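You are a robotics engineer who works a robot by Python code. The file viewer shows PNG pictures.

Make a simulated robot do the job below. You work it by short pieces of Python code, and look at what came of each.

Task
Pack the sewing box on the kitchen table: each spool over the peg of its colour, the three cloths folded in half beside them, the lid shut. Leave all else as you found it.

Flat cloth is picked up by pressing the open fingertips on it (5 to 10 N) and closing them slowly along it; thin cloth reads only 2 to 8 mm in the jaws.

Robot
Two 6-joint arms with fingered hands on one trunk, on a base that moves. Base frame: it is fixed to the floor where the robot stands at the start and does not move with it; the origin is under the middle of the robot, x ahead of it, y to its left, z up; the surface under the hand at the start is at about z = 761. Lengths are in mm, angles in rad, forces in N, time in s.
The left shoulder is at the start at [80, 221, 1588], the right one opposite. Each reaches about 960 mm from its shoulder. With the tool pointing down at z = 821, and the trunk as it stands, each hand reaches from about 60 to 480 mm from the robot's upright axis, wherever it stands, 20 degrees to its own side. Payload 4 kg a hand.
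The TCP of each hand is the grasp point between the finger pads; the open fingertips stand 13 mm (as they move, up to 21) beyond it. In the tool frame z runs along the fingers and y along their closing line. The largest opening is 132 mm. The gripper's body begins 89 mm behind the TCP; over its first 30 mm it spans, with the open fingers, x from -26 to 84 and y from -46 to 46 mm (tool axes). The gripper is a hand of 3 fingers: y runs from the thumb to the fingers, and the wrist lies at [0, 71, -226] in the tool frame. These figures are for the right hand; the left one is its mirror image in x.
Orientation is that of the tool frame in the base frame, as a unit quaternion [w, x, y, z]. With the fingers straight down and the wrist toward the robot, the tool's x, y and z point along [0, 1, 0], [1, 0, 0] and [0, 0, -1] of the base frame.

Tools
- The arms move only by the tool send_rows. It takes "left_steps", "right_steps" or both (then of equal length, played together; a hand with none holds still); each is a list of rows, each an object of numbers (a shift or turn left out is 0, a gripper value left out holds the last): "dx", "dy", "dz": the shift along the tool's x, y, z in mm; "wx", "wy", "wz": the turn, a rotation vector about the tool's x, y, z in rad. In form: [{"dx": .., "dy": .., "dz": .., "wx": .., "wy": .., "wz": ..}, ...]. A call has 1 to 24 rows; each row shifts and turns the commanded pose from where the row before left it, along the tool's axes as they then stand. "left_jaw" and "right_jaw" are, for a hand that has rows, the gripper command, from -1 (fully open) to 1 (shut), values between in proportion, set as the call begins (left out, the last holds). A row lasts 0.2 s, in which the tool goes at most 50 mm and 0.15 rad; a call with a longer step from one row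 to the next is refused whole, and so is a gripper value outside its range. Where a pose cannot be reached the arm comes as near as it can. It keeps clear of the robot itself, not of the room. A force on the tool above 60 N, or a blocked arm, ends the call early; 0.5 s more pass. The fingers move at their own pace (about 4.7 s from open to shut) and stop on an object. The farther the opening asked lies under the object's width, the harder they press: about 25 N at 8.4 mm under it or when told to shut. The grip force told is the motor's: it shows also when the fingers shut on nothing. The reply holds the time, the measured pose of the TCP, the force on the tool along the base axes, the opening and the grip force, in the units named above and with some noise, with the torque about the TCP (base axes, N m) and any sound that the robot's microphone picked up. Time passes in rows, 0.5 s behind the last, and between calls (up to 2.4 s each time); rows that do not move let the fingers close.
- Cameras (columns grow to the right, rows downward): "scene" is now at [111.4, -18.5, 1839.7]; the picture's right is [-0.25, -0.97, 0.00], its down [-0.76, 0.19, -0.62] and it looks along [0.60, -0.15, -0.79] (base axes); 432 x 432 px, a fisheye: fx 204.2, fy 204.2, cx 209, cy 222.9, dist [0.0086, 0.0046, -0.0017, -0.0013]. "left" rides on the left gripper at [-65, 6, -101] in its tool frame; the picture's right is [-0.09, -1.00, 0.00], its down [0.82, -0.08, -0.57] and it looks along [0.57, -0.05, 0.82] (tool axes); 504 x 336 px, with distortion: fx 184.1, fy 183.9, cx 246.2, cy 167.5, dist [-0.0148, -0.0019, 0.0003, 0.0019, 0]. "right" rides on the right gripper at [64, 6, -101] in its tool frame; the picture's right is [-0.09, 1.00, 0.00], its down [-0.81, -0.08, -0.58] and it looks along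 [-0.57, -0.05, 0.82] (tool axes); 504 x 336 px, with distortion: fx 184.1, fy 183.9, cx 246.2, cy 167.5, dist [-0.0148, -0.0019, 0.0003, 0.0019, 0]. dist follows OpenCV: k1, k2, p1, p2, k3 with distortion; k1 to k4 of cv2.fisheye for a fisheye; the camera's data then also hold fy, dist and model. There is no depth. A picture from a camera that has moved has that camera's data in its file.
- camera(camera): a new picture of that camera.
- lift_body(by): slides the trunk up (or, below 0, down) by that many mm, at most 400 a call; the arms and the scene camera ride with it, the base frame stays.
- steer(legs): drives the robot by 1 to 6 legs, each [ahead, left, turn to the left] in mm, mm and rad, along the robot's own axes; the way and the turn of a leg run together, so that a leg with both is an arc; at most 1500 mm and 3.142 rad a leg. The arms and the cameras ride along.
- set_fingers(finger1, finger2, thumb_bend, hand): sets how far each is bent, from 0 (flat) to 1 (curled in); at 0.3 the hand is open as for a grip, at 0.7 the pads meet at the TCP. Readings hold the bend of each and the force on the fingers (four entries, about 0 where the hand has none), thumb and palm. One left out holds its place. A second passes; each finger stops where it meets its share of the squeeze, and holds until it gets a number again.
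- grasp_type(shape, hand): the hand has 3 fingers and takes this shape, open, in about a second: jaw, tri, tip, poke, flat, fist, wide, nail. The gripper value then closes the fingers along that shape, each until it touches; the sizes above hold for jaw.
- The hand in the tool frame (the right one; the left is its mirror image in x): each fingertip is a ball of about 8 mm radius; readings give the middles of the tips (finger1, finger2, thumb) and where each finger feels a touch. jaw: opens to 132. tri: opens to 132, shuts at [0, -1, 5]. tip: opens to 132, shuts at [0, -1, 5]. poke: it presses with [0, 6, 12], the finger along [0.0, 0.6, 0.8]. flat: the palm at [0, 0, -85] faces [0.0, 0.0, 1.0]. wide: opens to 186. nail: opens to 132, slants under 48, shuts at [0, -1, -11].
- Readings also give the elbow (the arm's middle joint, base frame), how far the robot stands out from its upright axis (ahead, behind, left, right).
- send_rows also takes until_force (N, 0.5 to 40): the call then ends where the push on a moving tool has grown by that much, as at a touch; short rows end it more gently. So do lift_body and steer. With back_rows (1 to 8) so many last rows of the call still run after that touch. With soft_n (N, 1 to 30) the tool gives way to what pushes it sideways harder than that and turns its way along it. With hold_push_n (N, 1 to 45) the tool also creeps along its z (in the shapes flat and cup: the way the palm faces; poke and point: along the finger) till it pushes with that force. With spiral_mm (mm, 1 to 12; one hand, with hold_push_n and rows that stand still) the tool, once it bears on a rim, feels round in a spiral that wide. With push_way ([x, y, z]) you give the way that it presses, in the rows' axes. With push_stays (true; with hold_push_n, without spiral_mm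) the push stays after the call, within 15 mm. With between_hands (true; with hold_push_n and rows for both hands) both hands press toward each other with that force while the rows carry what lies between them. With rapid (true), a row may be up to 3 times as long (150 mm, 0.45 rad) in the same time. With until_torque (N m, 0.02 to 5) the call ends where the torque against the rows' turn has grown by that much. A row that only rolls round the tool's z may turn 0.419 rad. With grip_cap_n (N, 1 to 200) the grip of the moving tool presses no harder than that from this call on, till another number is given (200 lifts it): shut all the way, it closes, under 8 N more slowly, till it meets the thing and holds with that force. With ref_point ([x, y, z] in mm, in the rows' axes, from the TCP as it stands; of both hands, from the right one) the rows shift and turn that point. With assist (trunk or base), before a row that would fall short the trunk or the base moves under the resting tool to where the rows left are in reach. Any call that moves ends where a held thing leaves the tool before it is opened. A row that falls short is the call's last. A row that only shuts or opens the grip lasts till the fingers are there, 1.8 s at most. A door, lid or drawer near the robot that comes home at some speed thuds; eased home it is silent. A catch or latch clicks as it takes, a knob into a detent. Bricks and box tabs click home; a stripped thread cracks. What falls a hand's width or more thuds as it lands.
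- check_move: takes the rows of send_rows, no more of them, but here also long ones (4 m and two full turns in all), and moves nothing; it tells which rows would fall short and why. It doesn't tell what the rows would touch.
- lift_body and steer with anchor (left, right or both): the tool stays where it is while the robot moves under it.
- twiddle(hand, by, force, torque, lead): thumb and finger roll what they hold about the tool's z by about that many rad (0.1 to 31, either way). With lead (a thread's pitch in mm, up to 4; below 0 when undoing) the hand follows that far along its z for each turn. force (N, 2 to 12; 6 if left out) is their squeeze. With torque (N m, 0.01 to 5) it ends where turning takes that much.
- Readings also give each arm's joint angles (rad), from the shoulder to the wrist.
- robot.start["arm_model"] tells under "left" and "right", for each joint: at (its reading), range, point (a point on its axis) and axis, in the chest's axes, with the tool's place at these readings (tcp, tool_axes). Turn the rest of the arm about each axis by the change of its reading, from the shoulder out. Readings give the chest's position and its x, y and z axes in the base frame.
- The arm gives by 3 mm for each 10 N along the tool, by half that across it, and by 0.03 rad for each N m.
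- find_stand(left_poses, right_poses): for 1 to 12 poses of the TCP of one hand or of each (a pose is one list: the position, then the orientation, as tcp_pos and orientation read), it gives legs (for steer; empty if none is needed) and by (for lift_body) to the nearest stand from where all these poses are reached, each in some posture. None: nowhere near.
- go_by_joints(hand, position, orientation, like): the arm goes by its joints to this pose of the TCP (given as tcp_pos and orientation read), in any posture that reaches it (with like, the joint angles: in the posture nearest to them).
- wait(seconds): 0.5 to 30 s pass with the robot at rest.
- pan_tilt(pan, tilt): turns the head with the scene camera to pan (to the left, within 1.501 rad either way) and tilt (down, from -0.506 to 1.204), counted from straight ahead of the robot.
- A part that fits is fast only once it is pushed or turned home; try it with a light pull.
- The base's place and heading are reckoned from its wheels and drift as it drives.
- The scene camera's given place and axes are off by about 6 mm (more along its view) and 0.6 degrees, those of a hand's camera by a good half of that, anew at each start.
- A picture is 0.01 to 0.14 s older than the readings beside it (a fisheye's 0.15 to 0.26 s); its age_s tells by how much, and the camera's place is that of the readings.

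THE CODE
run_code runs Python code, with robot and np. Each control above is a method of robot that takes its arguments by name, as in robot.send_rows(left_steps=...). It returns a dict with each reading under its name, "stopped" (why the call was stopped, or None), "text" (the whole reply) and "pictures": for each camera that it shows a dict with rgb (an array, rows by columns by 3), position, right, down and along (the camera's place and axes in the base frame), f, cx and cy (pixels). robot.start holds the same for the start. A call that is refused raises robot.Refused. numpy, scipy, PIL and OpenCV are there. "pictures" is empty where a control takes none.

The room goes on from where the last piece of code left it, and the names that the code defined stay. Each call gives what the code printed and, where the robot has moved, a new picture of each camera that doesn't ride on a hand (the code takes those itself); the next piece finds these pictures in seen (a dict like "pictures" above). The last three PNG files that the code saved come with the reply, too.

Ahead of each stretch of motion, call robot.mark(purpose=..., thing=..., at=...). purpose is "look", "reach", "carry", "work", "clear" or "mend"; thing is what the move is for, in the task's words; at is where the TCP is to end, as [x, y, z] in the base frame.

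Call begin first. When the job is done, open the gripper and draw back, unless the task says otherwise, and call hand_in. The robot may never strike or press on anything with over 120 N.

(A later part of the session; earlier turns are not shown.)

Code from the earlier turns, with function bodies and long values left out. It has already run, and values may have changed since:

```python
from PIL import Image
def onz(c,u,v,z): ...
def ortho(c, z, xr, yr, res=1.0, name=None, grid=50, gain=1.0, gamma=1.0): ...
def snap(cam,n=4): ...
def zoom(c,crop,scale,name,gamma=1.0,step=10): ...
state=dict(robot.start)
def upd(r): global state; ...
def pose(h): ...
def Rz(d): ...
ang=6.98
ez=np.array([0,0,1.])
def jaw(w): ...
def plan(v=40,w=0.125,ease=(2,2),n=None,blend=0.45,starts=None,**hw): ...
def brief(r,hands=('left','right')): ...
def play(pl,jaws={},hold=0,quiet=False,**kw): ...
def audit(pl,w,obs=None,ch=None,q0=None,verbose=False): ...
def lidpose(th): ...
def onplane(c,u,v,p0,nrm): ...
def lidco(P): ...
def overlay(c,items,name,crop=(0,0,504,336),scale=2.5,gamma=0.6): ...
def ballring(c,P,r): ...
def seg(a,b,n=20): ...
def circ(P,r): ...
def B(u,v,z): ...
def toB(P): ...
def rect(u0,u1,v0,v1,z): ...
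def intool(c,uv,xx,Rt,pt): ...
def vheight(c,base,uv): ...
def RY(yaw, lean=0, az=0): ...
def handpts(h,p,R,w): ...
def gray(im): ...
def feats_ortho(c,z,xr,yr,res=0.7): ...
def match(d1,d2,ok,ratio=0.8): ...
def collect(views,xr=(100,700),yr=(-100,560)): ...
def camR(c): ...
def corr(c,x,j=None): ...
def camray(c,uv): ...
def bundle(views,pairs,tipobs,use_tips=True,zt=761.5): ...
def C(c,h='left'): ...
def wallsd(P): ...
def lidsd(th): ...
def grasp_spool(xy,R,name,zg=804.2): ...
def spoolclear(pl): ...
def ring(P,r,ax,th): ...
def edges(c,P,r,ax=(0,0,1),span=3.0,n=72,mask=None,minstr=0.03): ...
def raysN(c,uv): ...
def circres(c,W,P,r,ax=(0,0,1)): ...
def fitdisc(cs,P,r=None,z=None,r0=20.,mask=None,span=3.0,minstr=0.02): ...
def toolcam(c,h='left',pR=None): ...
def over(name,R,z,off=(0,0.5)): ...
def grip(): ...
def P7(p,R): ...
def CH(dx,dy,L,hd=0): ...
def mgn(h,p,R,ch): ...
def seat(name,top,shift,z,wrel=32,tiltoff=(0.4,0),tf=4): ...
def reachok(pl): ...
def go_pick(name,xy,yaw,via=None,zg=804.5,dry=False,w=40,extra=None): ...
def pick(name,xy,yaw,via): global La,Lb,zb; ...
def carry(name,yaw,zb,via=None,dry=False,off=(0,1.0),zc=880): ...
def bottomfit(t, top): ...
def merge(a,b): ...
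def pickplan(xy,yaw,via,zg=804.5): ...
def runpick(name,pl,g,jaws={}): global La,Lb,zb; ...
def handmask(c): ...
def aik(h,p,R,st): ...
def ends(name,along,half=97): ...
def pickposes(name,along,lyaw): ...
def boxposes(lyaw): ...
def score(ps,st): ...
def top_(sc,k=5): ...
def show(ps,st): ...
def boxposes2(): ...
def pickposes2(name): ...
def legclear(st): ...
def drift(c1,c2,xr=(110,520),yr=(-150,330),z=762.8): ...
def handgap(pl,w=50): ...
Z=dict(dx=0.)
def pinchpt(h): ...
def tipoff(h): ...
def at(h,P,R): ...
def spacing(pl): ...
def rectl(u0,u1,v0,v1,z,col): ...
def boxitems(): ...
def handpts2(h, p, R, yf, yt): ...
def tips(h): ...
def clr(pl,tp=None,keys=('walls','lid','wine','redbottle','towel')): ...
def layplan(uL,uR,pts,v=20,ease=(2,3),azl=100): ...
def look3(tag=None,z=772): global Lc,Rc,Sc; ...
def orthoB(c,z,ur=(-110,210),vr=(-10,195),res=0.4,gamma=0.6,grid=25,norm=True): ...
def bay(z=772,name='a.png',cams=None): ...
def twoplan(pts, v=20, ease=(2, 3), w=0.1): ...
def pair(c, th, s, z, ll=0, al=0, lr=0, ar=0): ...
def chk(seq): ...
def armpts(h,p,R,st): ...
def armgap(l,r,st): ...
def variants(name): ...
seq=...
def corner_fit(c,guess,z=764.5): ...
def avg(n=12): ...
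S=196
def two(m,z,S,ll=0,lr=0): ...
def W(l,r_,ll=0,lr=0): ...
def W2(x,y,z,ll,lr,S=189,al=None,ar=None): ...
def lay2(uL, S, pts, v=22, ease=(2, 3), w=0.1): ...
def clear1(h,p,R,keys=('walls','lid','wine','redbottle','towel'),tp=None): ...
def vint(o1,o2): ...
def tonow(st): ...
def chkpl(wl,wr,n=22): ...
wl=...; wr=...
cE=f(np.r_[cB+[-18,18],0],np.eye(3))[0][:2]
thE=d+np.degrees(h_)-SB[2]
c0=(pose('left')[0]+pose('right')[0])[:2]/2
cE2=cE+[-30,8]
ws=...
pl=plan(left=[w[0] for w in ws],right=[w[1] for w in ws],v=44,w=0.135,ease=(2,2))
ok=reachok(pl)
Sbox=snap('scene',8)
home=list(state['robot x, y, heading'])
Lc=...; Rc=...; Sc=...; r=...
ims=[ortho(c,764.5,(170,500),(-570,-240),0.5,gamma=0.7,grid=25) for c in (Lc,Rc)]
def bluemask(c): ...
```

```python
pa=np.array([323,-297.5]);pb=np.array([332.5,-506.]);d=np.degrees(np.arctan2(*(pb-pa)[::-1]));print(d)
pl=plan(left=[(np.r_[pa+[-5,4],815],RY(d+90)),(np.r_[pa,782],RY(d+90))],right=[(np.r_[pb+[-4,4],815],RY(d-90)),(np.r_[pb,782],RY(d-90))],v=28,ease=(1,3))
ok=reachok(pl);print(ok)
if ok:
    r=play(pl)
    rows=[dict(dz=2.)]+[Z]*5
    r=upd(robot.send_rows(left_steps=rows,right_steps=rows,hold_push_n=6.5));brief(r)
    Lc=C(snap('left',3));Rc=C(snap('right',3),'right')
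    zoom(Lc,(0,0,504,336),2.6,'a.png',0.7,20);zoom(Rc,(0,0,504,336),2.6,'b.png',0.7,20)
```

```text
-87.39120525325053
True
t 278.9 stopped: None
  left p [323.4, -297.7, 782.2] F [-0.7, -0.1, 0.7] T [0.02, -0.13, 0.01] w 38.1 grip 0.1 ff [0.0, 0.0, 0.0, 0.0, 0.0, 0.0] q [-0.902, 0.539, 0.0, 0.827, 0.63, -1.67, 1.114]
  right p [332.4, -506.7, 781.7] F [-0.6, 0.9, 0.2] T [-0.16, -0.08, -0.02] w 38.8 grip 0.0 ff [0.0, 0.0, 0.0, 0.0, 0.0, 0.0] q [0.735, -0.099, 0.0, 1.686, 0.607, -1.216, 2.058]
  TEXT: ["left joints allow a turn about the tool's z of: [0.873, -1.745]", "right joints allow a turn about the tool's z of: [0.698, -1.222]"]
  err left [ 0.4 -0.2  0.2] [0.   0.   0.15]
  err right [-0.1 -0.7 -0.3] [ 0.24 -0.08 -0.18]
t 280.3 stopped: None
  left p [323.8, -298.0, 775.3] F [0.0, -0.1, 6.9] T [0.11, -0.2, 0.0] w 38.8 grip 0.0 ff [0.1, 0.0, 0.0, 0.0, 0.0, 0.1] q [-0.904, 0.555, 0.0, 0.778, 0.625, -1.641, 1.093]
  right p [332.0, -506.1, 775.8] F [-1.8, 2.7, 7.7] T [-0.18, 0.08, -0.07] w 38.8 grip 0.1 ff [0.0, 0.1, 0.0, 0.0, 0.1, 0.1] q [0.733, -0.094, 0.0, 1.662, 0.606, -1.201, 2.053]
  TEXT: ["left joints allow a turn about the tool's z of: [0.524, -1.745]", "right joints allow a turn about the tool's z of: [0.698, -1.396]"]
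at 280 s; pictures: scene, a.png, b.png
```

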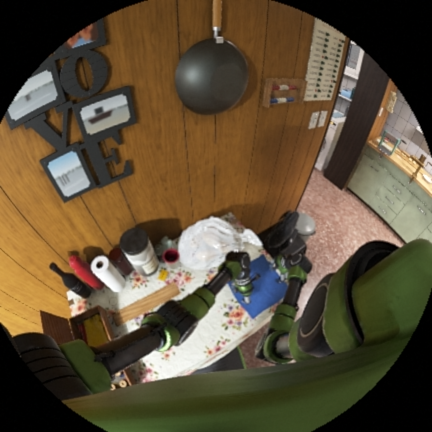

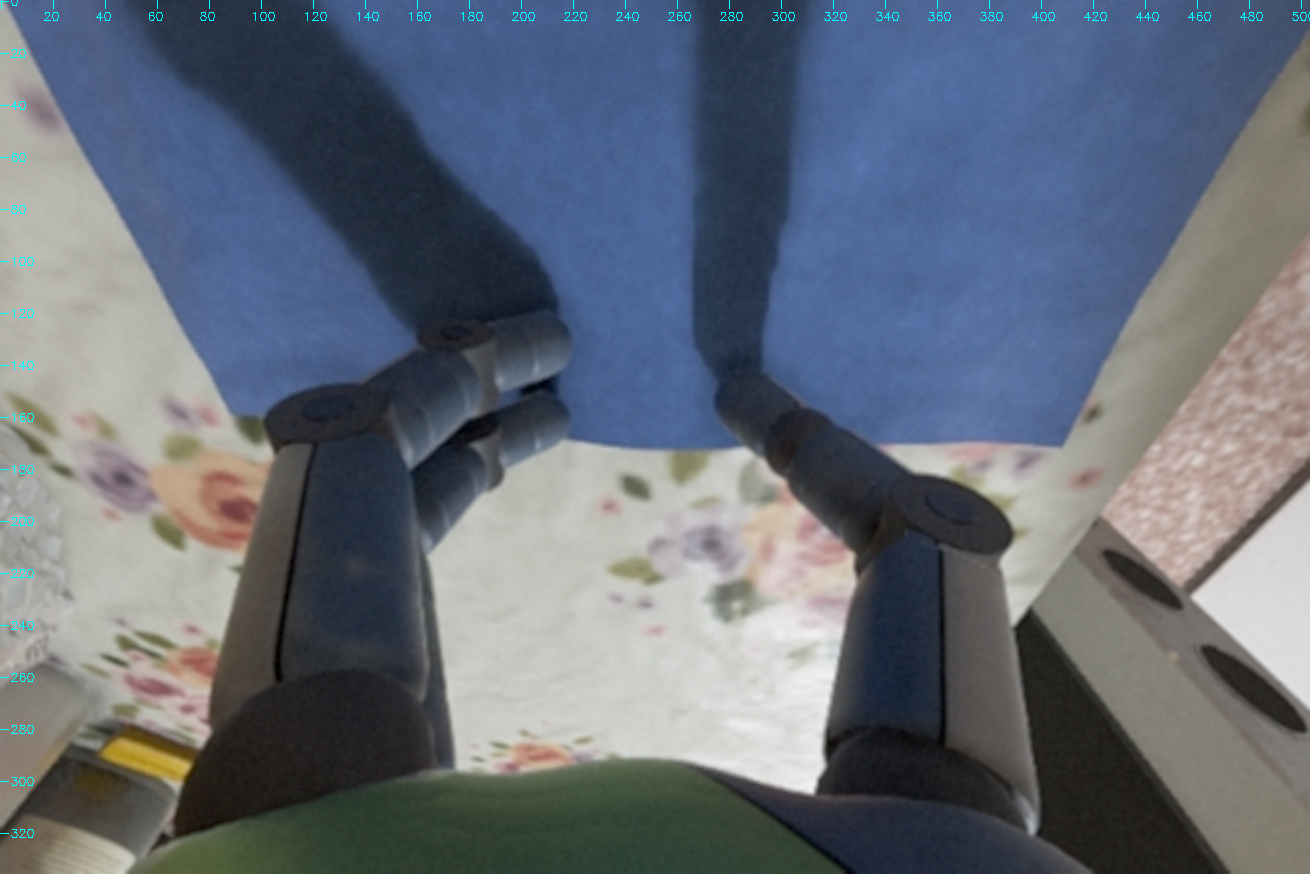

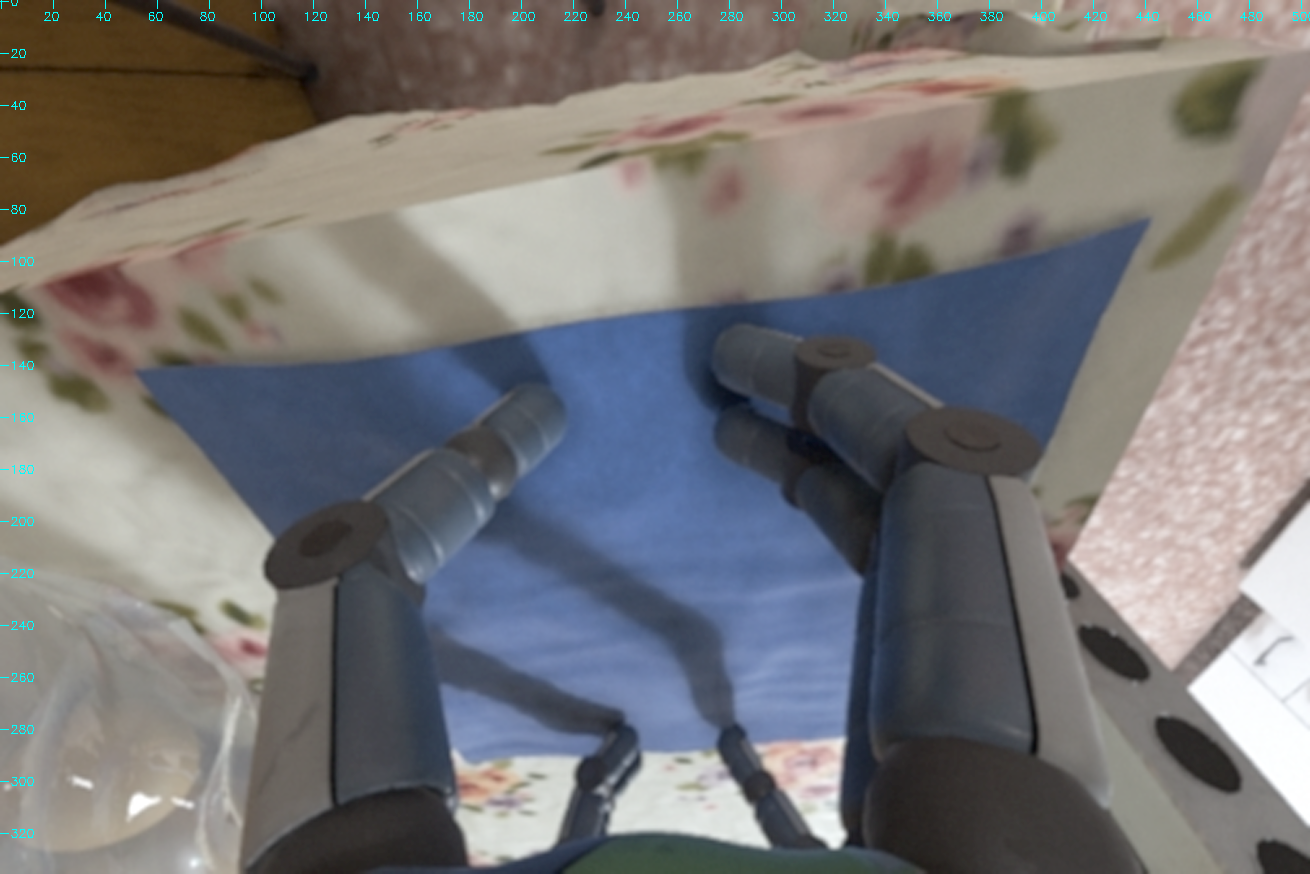

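```python
robot.mark(purpose='work',thing='blue cloth',at=[323,-298,776])
r=upd(robot.send_rows(left_steps=[dict(wx=-0.002),Z],right_steps=[dict(wx=-0.011),Z],hold_push_n=7));brief(r)
rows=[Z]*9
r=upd(robot.send_rows(left_steps=rows,right_steps=rows,left_jaw=1,right_jaw=1,hold_push_n=6.5));brief(r);print(state['left_fingertips'],state['right_fingertips'])
Lc=C(snap('left',3));Rc=C(snap('right',3),'right')
zoom(Lc,(0,0,504,336),2.6,'a.png',0.7,20);zoom(Rc,(0,0,504,336),2.6,'b.png',0.7,20)
Image.fromarray(np.hstack([ortho(c,764.5,(170,500),(-570,-240),0.5,gamma=0.7,grid=25) for c in (Lc,Rc)])).save('c.png')
print(pinchpt('left'),pinchpt('right'))
```

```text
t 281.4 stopped: None
  left p [323.7, -298.0, 775.4] F [-1.0, -0.3, 7.4] T [0.16, -0.28, 0.0] w 38.1 grip 0.0 ff [0.1, 0.1, 0.1, 0.0, 0.0, 0.1] q [-0.904, 0.555, 0.0, 0.778, 0.625, -1.641, 1.094]
  right p [332.1, -506.0, 776.0] F [-0.2, 3.3, 7.5] T [-0.17, 0.19, -0.08] w 37.8 grip 0.0 ff [0.0, 0.0, 0.0, 0.0, 0.1, 0.1] q [0.724, -0.096, 0.0, 1.665, 0.592, -1.196, 2.059]
  TEXT: ["left joints allow a turn about the tool's z of: [0.524, -1.745]", "right joints allow a turn about the tool's z of: [0.698, -1.396]"]
t 286.3 stopped: None
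  left p [323.9, -300.1, 774.7] F [0.6, -3.2, 7.1] T [0.18, -0.16, -0.01] w 0.9 grip 25.2 ff [0.1, 0.1, 0.1, 0.0, 0.0, 0.0] q [-0.904, 0.562, 0.0, 0.764, 0.627, -1.634, 1.089]
  right p [332.0, -505.6, 775.0] F [-1.4, 3.4, 5.5] T [-0.03, 0.14, 0.01] w 1.9 grip 24.7 ff [0.1, 0.0, 0.1, 0.0, 0.0, 0.0] q [0.724, -0.094, 0.0, 1.662, 0.59, -1.199, 2.061]
  TEXT: ["left joints allow a turn about the tool's z of: [0.524, -1.745]", "right joints allow a turn about the tool's z of: [0.698, -1.396]"]
[[-11.5, 11.2, 4.2], [12.2, 11.3, 3.7], [-0.7, -0.5, 2.7]] [[12.1, 10.9, 2.9], [-12.1, 9.7, 4.2], [0.1, -2.2, 2.4]]
[ 329.29 -300.03  771.39] [ 327.91 -505.83  772.09]
at 286 s; pictures: scene, a.png, b.png, c.png
```

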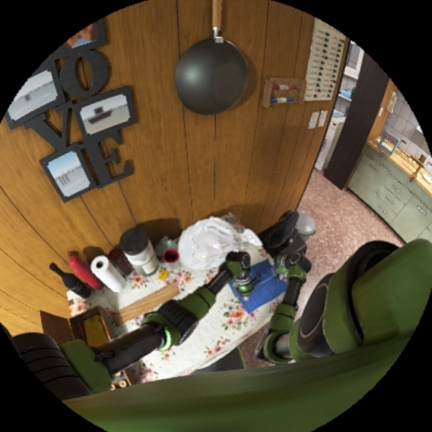

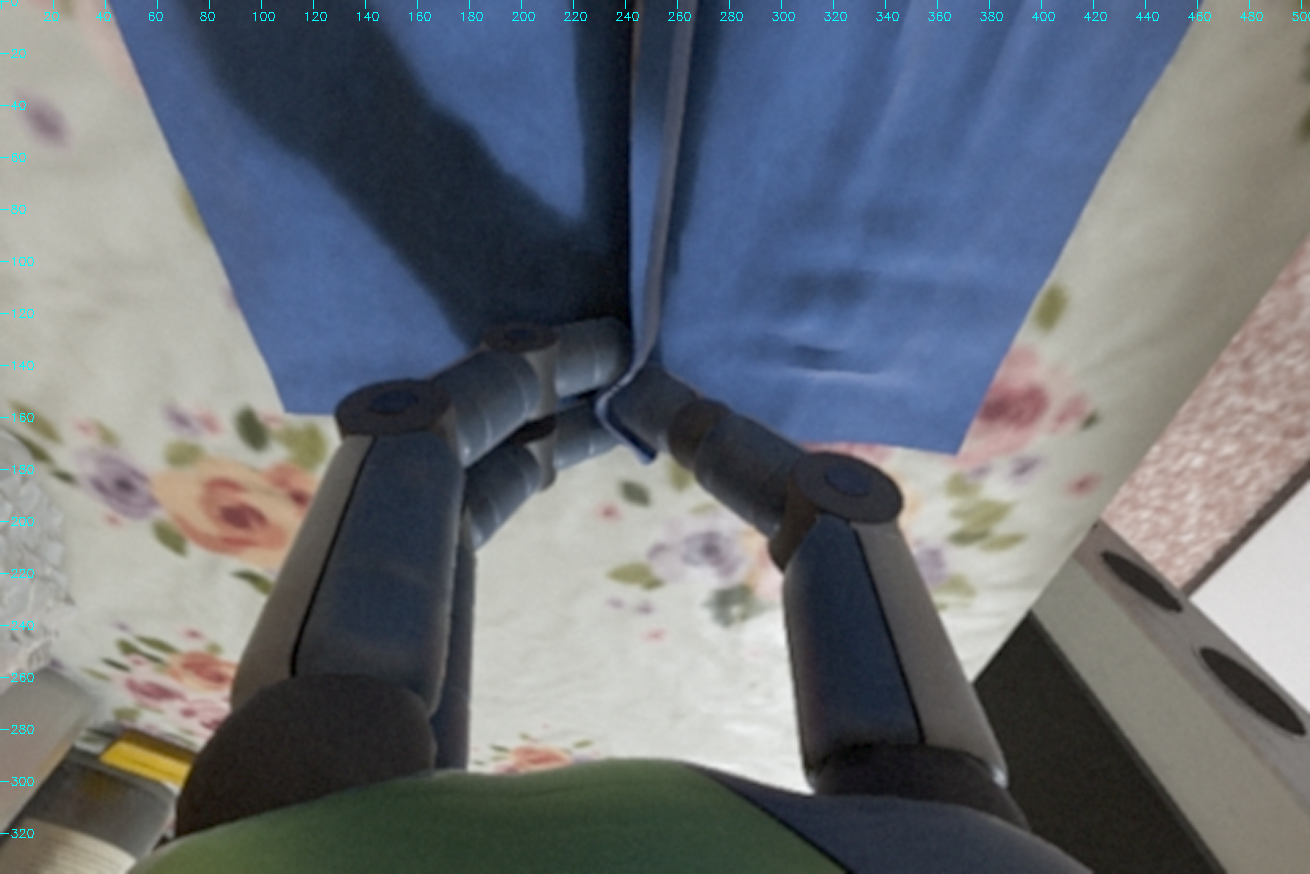

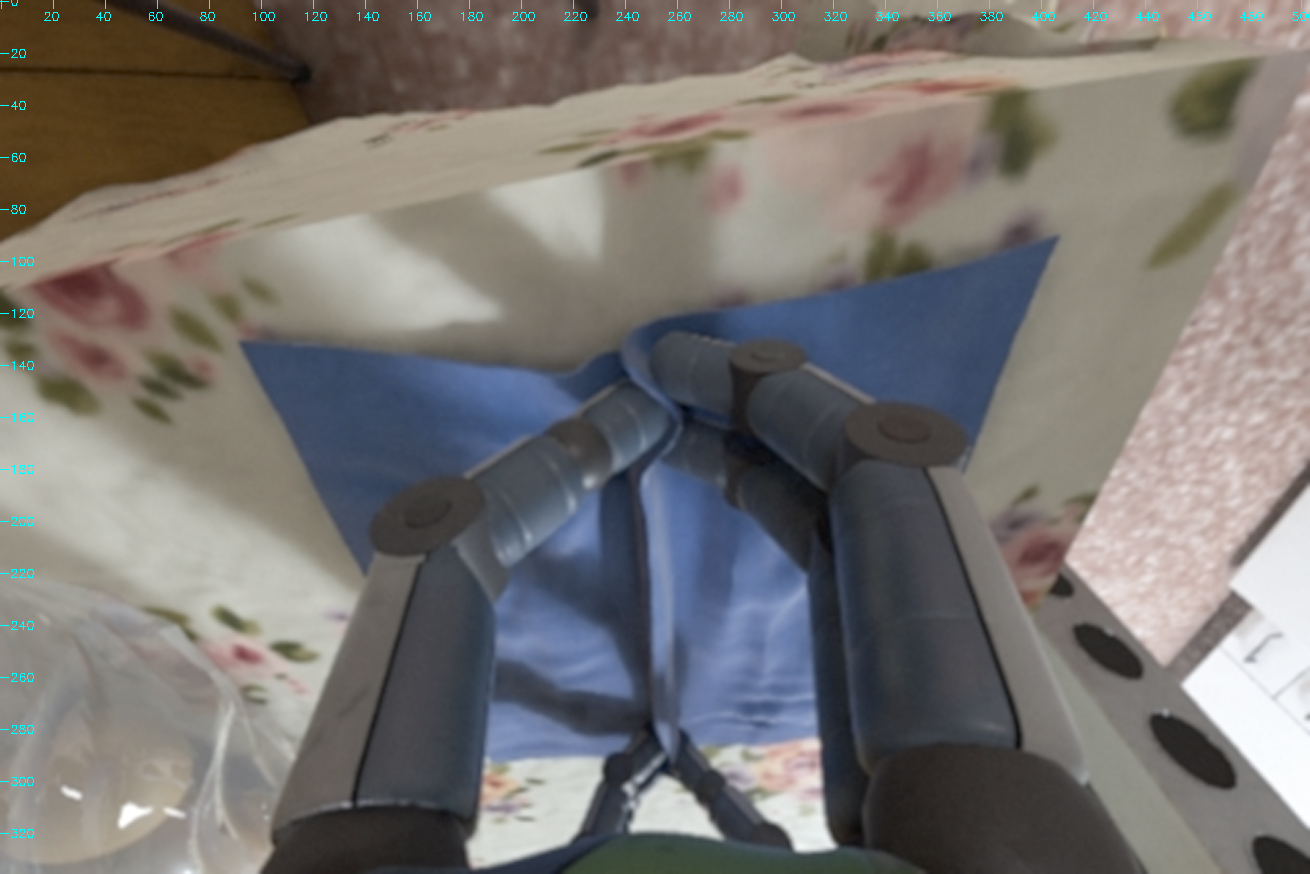

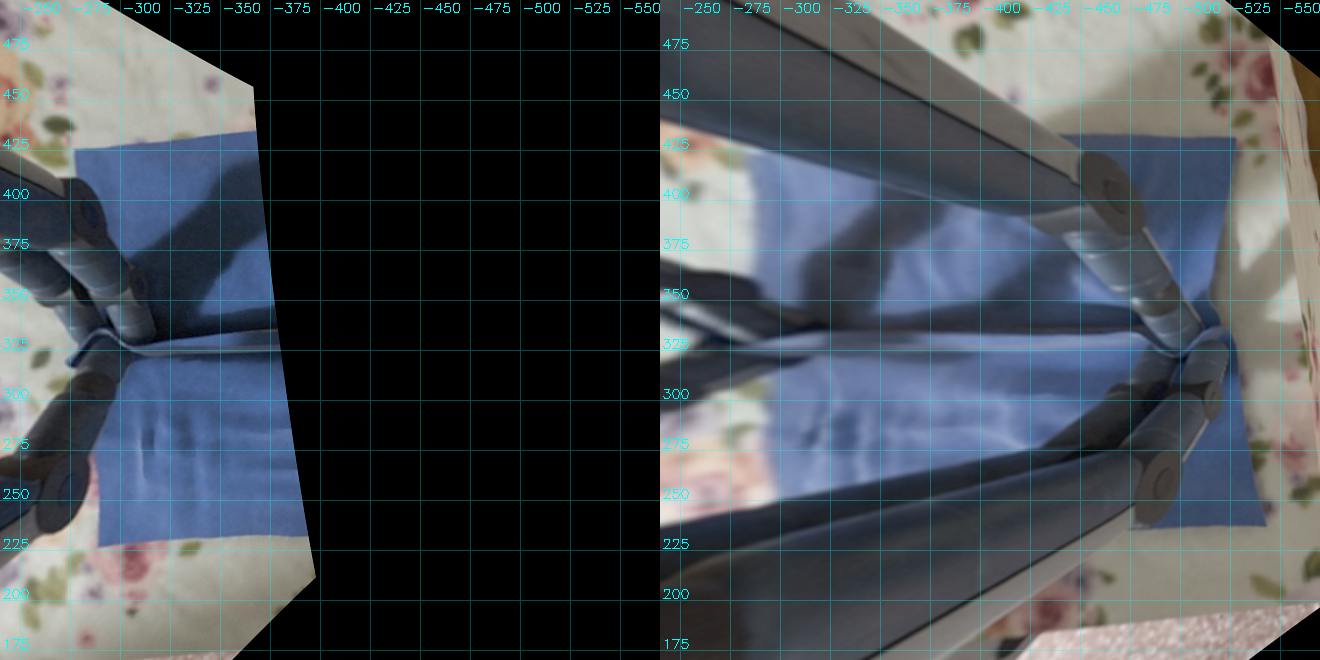

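```python
OFF={h:tipoff(h) for h in ('left','right')}
PL,PR=pinchpt('left'),pinchpt('right');e=(PR-PL);e[2]=0;s0=np.linalg.norm(e);e/=s0;print(s0,np.degrees(np.arctan2(e[1],e[0])))
RL0,RR0=pose('left')[1],pose('right')[1];m=(PL+PR)/2
def pair2(c,th,s,z,ll=0,al=0,lr=0,ar=0):
    l,r_=pair(c,th,s,z,ll,al,lr,ar);return at('left',*l),at('right',*r_)
w2=pair2(m,-88,s0-9,850,3,-55);w3=pair2(m[:2]+[-32,32],-80,s0-10,903,7,-55)
pl=plan(left=[at('left',PL+e*3+ez*5,RL0),at('left',PL+e*4+ez*20,RL0),w2[0],w3[0]],
        right=[at('right',PR-e*3+ez*5,RR0),at('right',PR-e*4+ez*20,RR0),w2[1],w3[1]],v=14,ease=(5,2))
ok=reachok(pl);print(len(pl[1]['left']),ok,spacing(pl))
if ok:
    robot.mark(purpose='carry',thing='blue cloth',at=[float(x) for x in B(-53,118,805)])
    r=play(pl);print(state['left_fingertips'],state['right_fingertips'])
    Lc=C(snap('left',3));Rc=C(snap('right',3),'right')
    zoom(Lc,(0,0,504,336),2.6,'a.png',0.7,20);zoom(Rc,(0,0,504,336),2.6,'b.png',0.7,20)
```

```text
205.81173103396415 -90.38318493493935
15 True [204, 200, 199, 198, 198, 197, 197, 197, 196, 196, 196, 196, 196, 196, 196]
t 289.9 stopped: None
  left p [273.2, -273.0, 902.7] F [0.6, -1.0, 0.1] T [0.16, 0.11, -0.02] w 0.6 grip 25.0 ff [0.0, 0.0, 0.0, 0.0, 0.0, 0.0] q [-0.974, 0.271, 0.0, 1.597, 0.689, -1.861, 1.511]
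  right p [317.0, -467.2, 904.2] F [-0.1, 0.2, 0.1] T [-0.03, 0.01, -0.01] w 1.6 grip 25.8 ff [0.0, 0.0, 0.1, 0.0, 0.0, 0.0] q [0.714, -0.161, 0.0, 2.103, 0.609, -1.569, 2.169]
  TEXT: ["left joints allow a turn about the tool's z of: [0.175, -1.396]", "right joints allow a turn about the tool's z of: [0.698, -0.698]"]
  err left [-0.88  2.13 -3.32] [ 0.28  0.35 -0.25]
  err right [-0.59 -0.56 -1.77] [ 0.01 -0.16  0.14]
[[-12.2, 10.7, 3.8], [12.2, 11.3, 3.7], [-0.7, -0.5, 2.7]] [[12.1, 10.9, 2.9], [-12.1, 9.7, 4.2], [-0.5, -0.6, 1.7]]
at 290 s; pictures: scene, a.png, b.png
```

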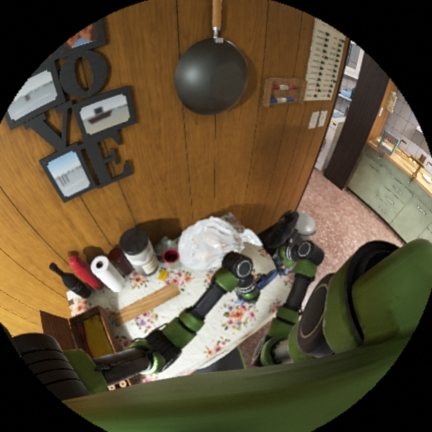

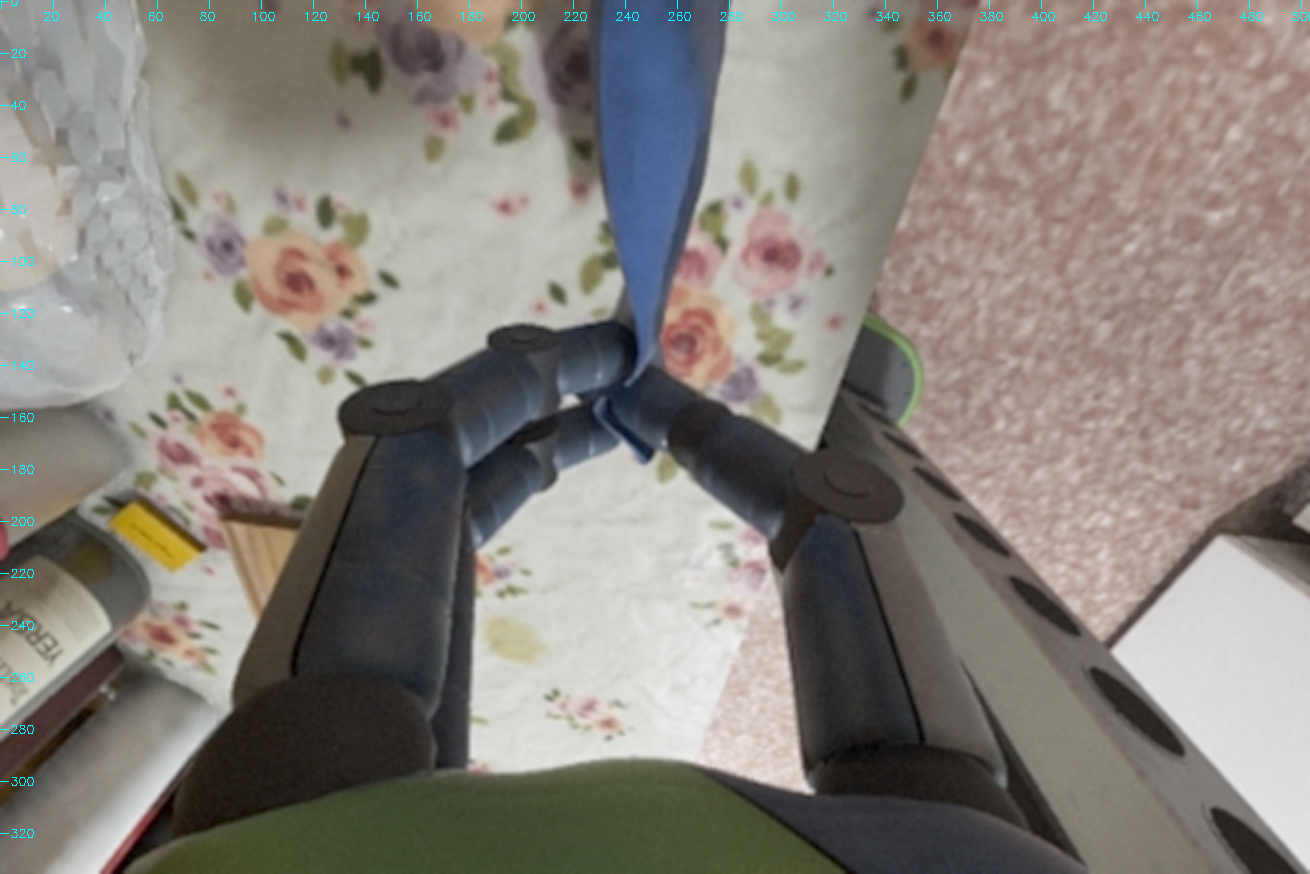

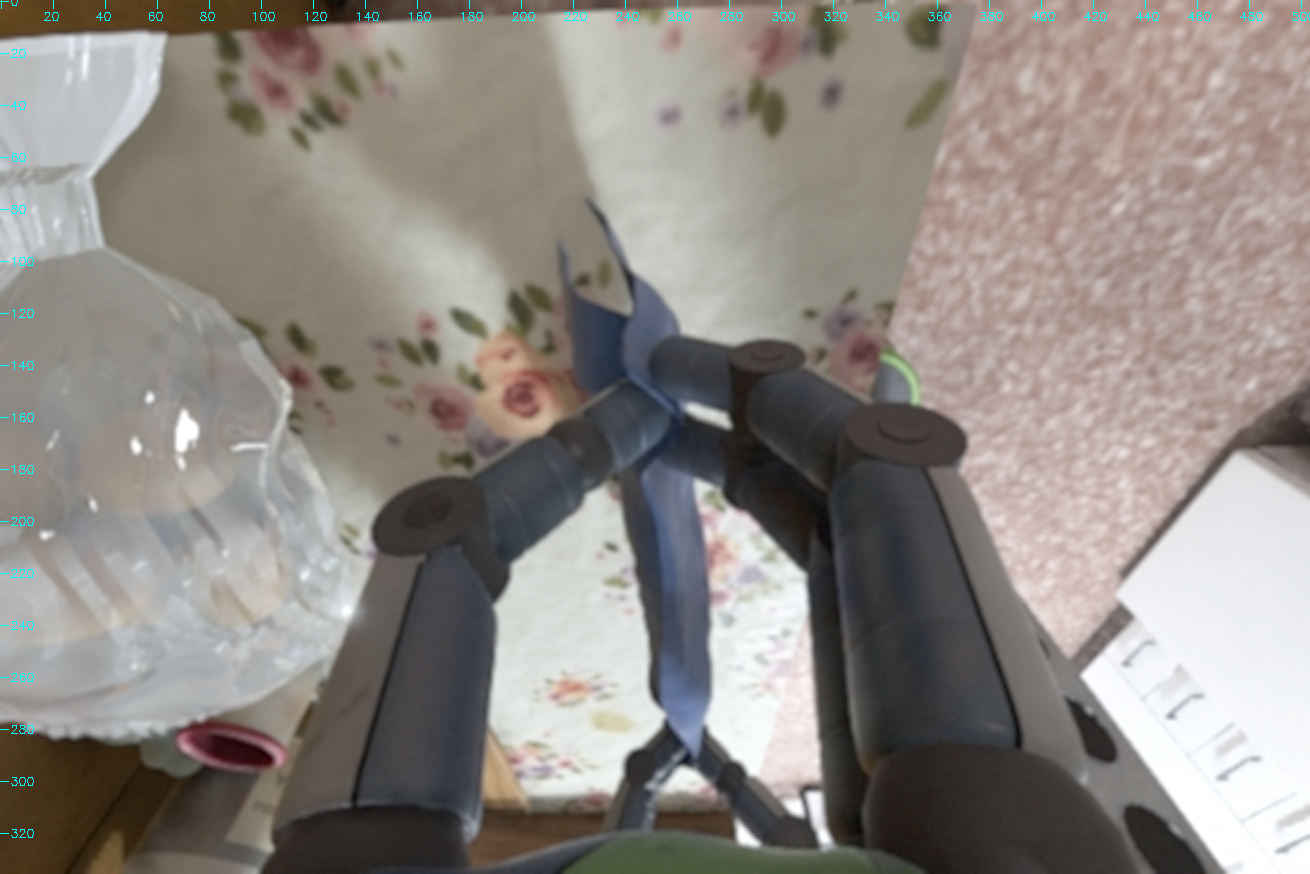

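```python
print(pose('left')[0], pose('right')[0])
```

```text
[ 273.2 -273.   902.7] [ 317.  -467.2  904.2]
at 290 s; pictures: none, as the robot has not moved
```

```python
Sx=snap('scene',4)
from PIL import Image
Image.fromarray(Sx['rgb'] if isinstance(Sx,dict) else Sx).resize((1296,1296),Image.LANCZOS).save('c.png')
```

```text
at 290 s; pictures: c.png
```

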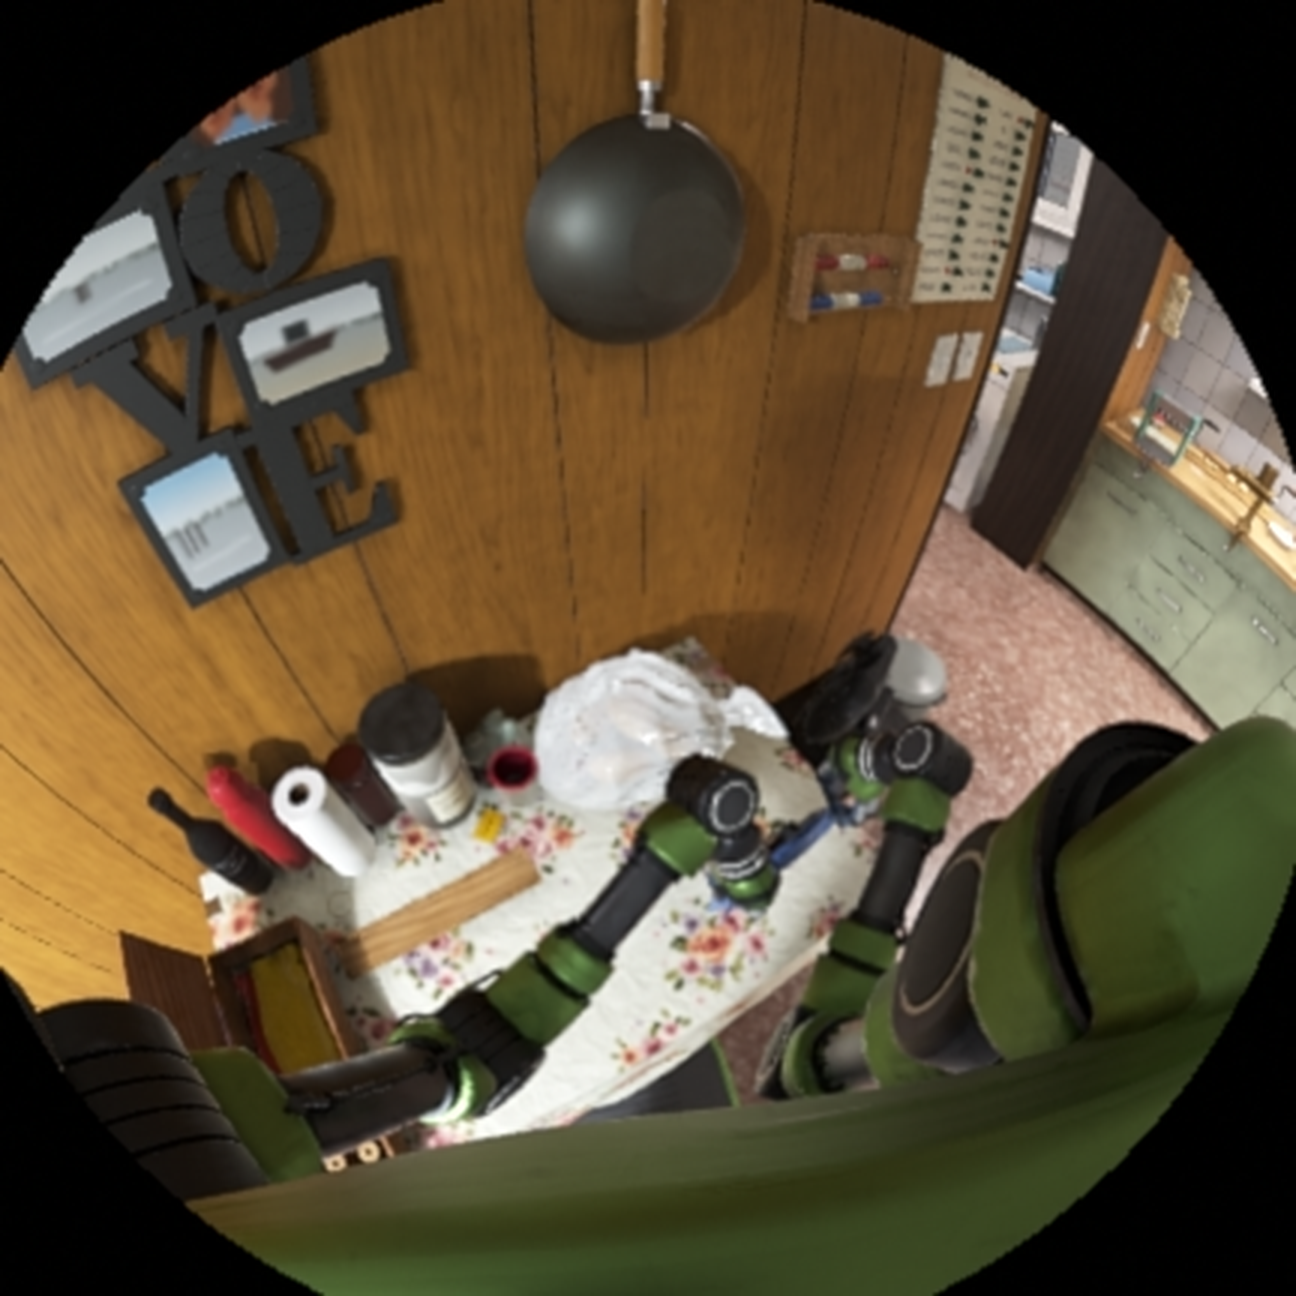

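```python
x0,y0,h0=state['robot x, y, heading']
print(x0,y0,h0,home)
def ride(p,R,st):
    H=Rz(np.degrees(st[2]-h0));return H@(p-[x0,y0,0])+[st[0],st[1],0],H@R
T={h:[ride(*pose(h),np.array([x0,y0,h0])*(1-s)+np.array(home)*s) for s in np.linspace(0,1,8)] for h in ('left','right')}
clr((None,T),keys=('bag','jar','towel','spools','walls','lid'))
print([T[h][-1][0] for h in T])
for h in T:
    R=T[h][-1][1]; print(h,R.round(2))
```

```text
23.1 -0.7 -0.203 [-3.2, 97.6, 0.127]
left clear [169, 158, 147, 137, 128, 121, 121, 127]
right clear [146, 127, 109, 92, 76, 62, 49, 37]
[array([321.64, -78.96, 902.7 ]), array([ 426.01, -248.49,  904.2 ])]
left [[-0.47  0.88  0.09]
 [ 0.87  0.48 -0.07]
 [-0.1   0.05 -0.99]]
right [[ 0.49 -0.87  0.  ]
 [-0.87 -0.49  0.  ]
 [ 0.   -0.   -1.  ]]
at 290 s; pictures: none, as the robot has not moved
```

```python
robot.mark(purpose='carry',thing='blue cloth',at=[float(x) for x in B(-53,118,805)])
r=upd(robot.steer(legs=[[-29,97.5,0.325]]))
brief(r,['left','right'])
print(state['robot x, y, heading'])
look3()
print(drift(Sbox,Sc))
```

```text
t 292.8 stopped: None
  left p [321.3, -80.4, 902.4] F [0.4, -1.0, 0.7] T [0.15, 0.05, 0.0] w 0.6 grip 24.4 ff [0.0, 0.1, 0.0, 0.0, 0.0, 0.1] q [-0.976, 0.269, 0.0, 1.6, 0.682, -1.857, 1.51]
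  right p [423.7, -251.5, 904.1] F [-0.3, 1.5, -0.2] T [-0.21, -0.02, -0.04] w 1.6 grip 25.3 ff [0.1, 0.0, 0.1, 0.0, 0.0, 0.0] q [0.716, -0.159, 0.0, 2.101, 0.609, -1.569, 2.169]
[-0.7, 97.6, 0.126]
(46, array([ 0.55, -0.38]), array([0.63, 0.46]))
at 293 s; pictures: scene, a.png, b.png, c.png
```

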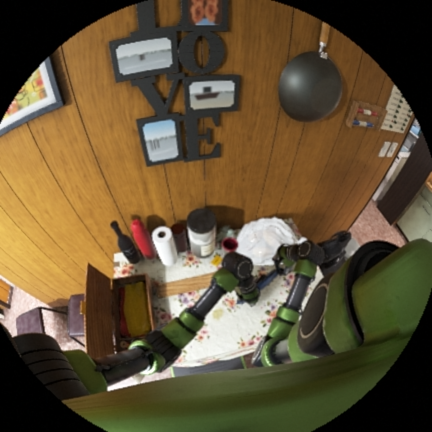

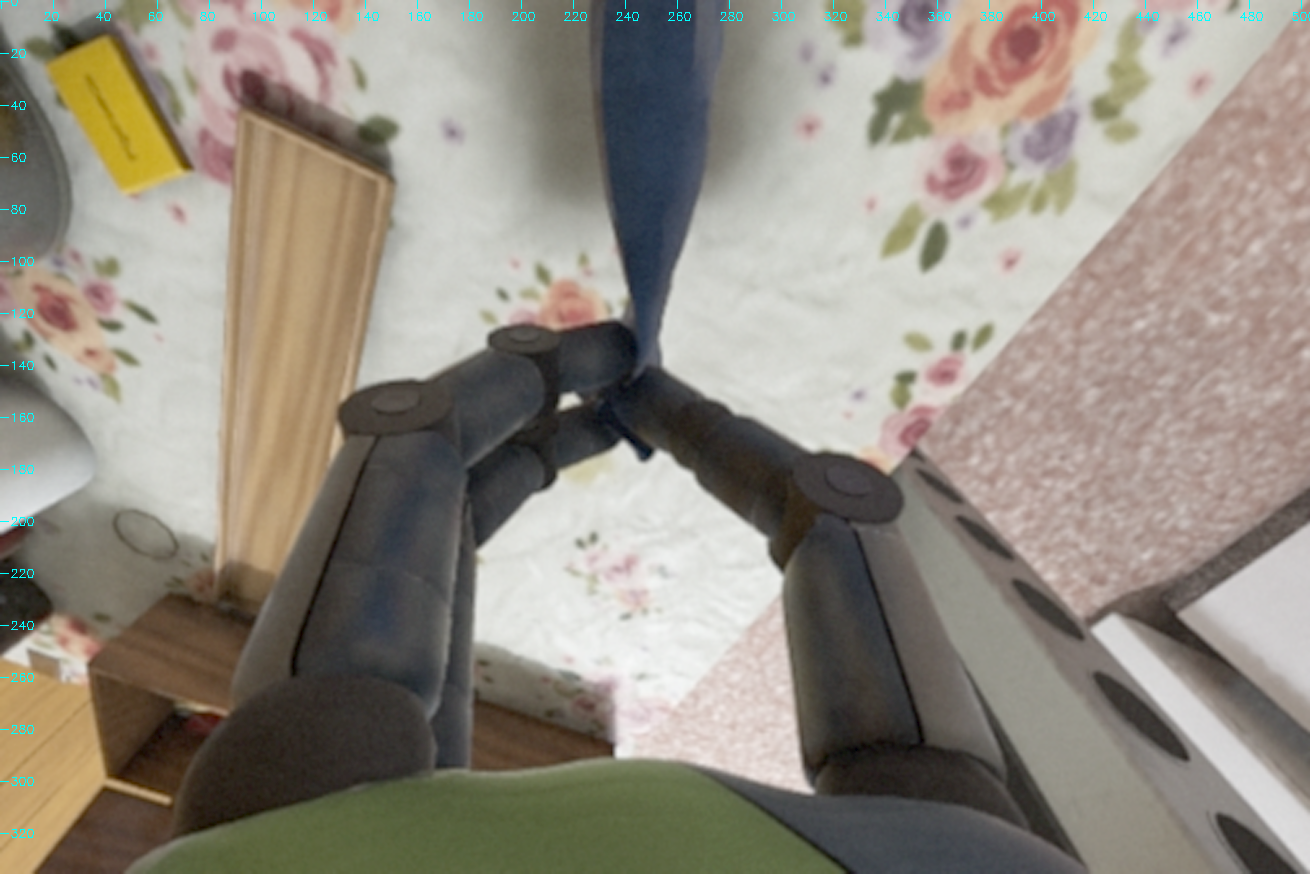

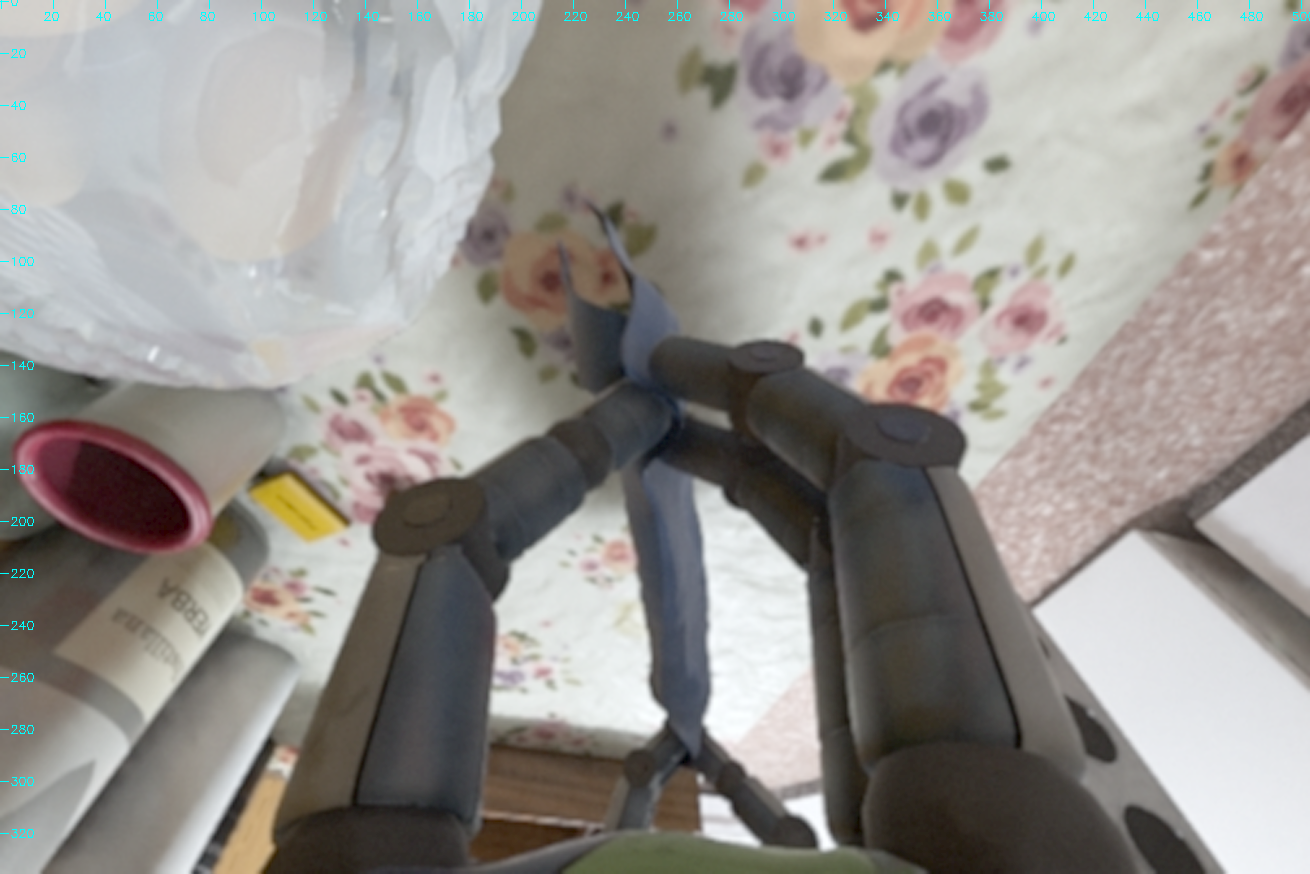

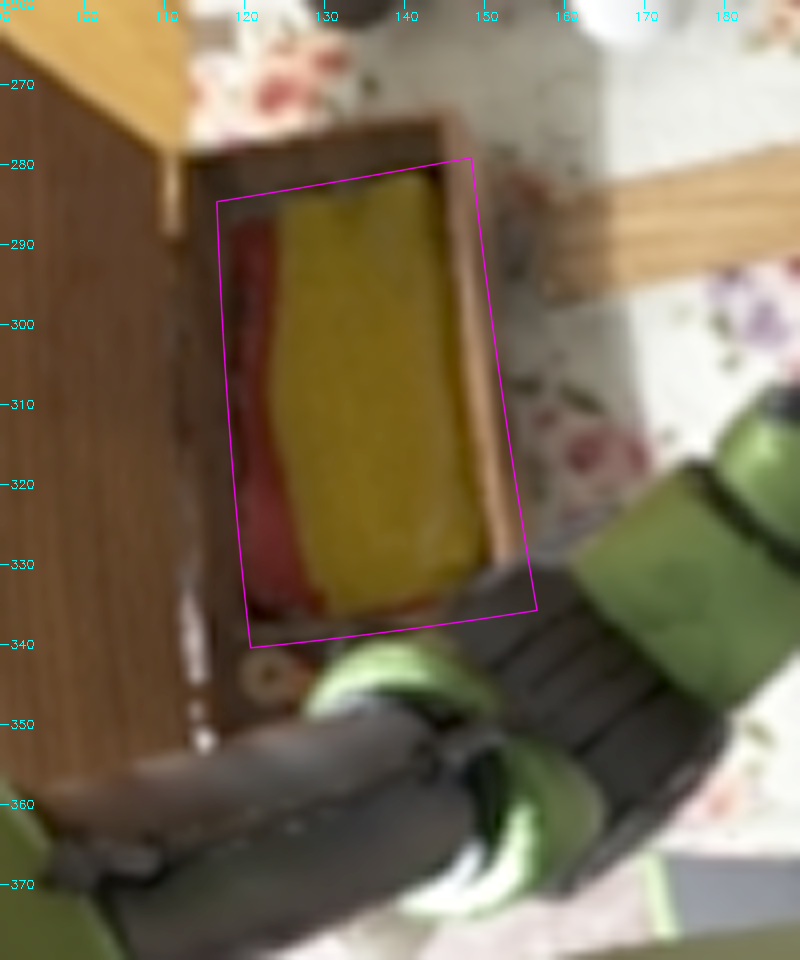

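```python
OFF={h:tipoff(h) for h in ('left','right')};print(OFF)
pl_,pr_=pinchpt('left'),pinchpt('right')
print(pl_,pr_,spacing(), np.degrees(np.arctan2(*(pr_-pl_)[[1,0]])))
print(B(44.5,-52,0),B(0,0,0))
c0=(pl_+pr_)/2
S=195
def seq(z1=912):
    W=[pair2((368,-60),-45,S,z1,6,-20,0,0),
       pair2((362,70),-15,S,z1,5,10,0,0),
       pair2(B(44.5,-130,0),ang,S,z1-3,3,40,1,60)]
    pts=[(-52,899,2,60,2,60),(5,886,6,100,3,90),(62,866,9,100,4,90),(100,853,11,100,8,90)]
    uL=-50
    wl=[w[0] for w in W]+[at('left',B(uL,vv,z),RY(ang+90,ll,ang+al)) for vv,z,ll,al,lr,ar in pts]
    wr=[w[1] for w in W]+[at('right',B(uL+S,vv,z),RY(ang-90,lr,ang+ar)) for vv,z,ll,al,lr,ar in pts]
    return wl,wr
wl,wr=seq()
pl=plan(left=wl,right=wr,v=26,w=0.1,ease=(3,4))
print(len(pl[1]['left']),reachok(pl))
clr(pl,keys=('walls','lid','wine','redbottle','towel','bag','jar'))
print([int(round(np.linalg.norm((a[0]+a[1]@OFF['left'])-(b[0]+b[1]@OFF['right'])))) for a,b in zip(pl[1]['left'],pl[1]['right'])])
print([int(armgap(a,b,(-1,98,7.2,170))) for a,b in zip(pl[1]['left'],pl[1]['right'])])
print([round(aik('left',*a,(-1,98,7.2,170))[0],2) for a in pl[1]['left']])
print([round(aik('right',*a,(-1,98,7.2,170))[0],2) for a in pl[1]['right']])
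```

```text
{'left': array([0.  , 5.25, 3.23]), 'right': array([0.  , 4.85, 2.62])}
Traceback (most recent call last):
  File "code169", line 3, in <module>
    print(pl_,pr_,spacing(), np.degrees(np.arctan2(*(pr_-pl_)[[1,0]])))
                  ~~~~~~~^^
TypeError: spacing() missing 1 required positional argument: 'pl'
at 293 s; pictures: none, as the robot has not moved
```

```python
print(pl_,pr_,np.linalg.norm(pr_-pl_), np.degrees(np.arctan2(*(pr_-pl_)[[1,0]])))
print(B(44.5,-52,0),B(0,0,0))
S=195;uL=-50
def seq(z1=912):
    W=[pair2((368,-60),-45,S,z1,6,-20,0,0),
       pair2((362,70),-15,S,z1,5,10,0,0),
       pair2(B(uL+S/2,-130,0),ang,S,z1-3,3,40,1,60)]
    pts=[(-52,899,2,60,2,60),(5,886,6,100,3,90),(62,866,9,100,4,90),(100,853,11,100,8,90)]
    wl=[w[0] for w in W]+[at('left',B(uL,vv,z),RY(ang+90,ll,ang+al)) for vv,z,ll,al,lr,ar in pts]
    wr=[w[1] for w in W]+[at('right',B(uL+S,vv,z),RY(ang-90,lr,ang+ar)) for vv,z,ll,al,lr,ar in pts]
    return wl,wr
wl,wr=seq()
pl=plan(left=wl,right=wr,v=26,w=0.1,ease=(3,4))
print(len(pl[1]['left']),reachok(pl))
clr(pl,keys=('walls','lid','wine','redbottle','towel','bag','jar'))
print(spacing(pl))
SN=(-1,98,7.2,170)
print([int(armgap(a,b,SN)) for a,b in zip(pl[1]['left'],pl[1]['right'])])
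print([round(aik('left',*a,SN)[0],2) for a in pl[1]['left']])
print([round(aik('right',*a,SN)[0],2) for a in pl[1]['right']])
```

```text
[326.4  -78.46 899.51] [ 419.32 -253.59  901.46] 198.2646418490721 -62.04923184276996
[371.88 258.13   0.  ] [321.39 304.34   0.  ]
31 True
left clear [130, 137, 147, 162, 175, 183, 192, 202, 212, 222, 224, 213, 202, 191, 181, 171, 161, 151, 139, 126, 107, 87, 69, 55, 47, 42, 48, 55, 53, 50, 49]
right clear [38, 37, 34, 31, 27, 25, 21, 30, 47, 66, 88, 93, 80, 71, 68, 70, 77, 63, 46, 35, 32, 36, 44, 56, 46, 41, 42, 37, 34, 32, 31]
[198, 197, 196, 195, 194, 193, 191, 190, 189, 188, 189, 189, 190, 191, 191, 192, 191, 192, 193, 194, 195, 195, 195, 195, 195, 195, 195, 195, 195, 195, 195]
[69, 69, 71, 73, 76, 78, 77, 76, 75, 74, 74, 74, 74, 75, 74, 72, 70, 69, 69, 71, 72, 71, 70, 69, 69, 68, 68, 68, 67, 67, 67]
[np.float64(0.15), np.float64(0.15), np.float64(0.16), np.float64(0.16), np.float64(0.17), np.float64(0.19), np.float64(0.21), np.float64(0.23), np.float64(0.26), np.float64(0.29), np.float64(0.32), np.float64(0.35), np.float64(0.38), np.float64(0.4), np.float64(0.42), np.float64(0.44), np.float64(0.45), np.float64(0.46), np.float64(0.46), np.float64(0.45), np.float64(0.42), np.float64(0.37), np.float64(0.32), np.float64(0.26), np.float64(0.21), np.float64(0.17), np.float64(0.14), np.float64(0.12), np.float64(0.1), np.float64(0.09), np.float64(0.09)]
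[np.float64(0.43), np.float64(0.43), np.float64(0.44), np.float64(0.44), np.float64(0.44), np.float64(0.45), np.float64(0.45), np.float64(0.45), np.float64(0.45), np.float64(0.45), np.float64(0.45), np.float64(0.44), np.float64(0.44), np.float64(0.44), np.float64(0.44), np.float64(0.44), np.float64(0.44), np.float64(0.44), np.float64(0.46), np.float64(0.48), np.float64(0.51), np.float64(0.56), np.float64(0.61), np.float64(0.65), np.float64(0.71), np.float64(0.77), np.float64(0.81), np.float64(0.8), np.float64(0.71), np.float64(0.66), np.float64(0.63)]
at 293 s; pictures: scene
```

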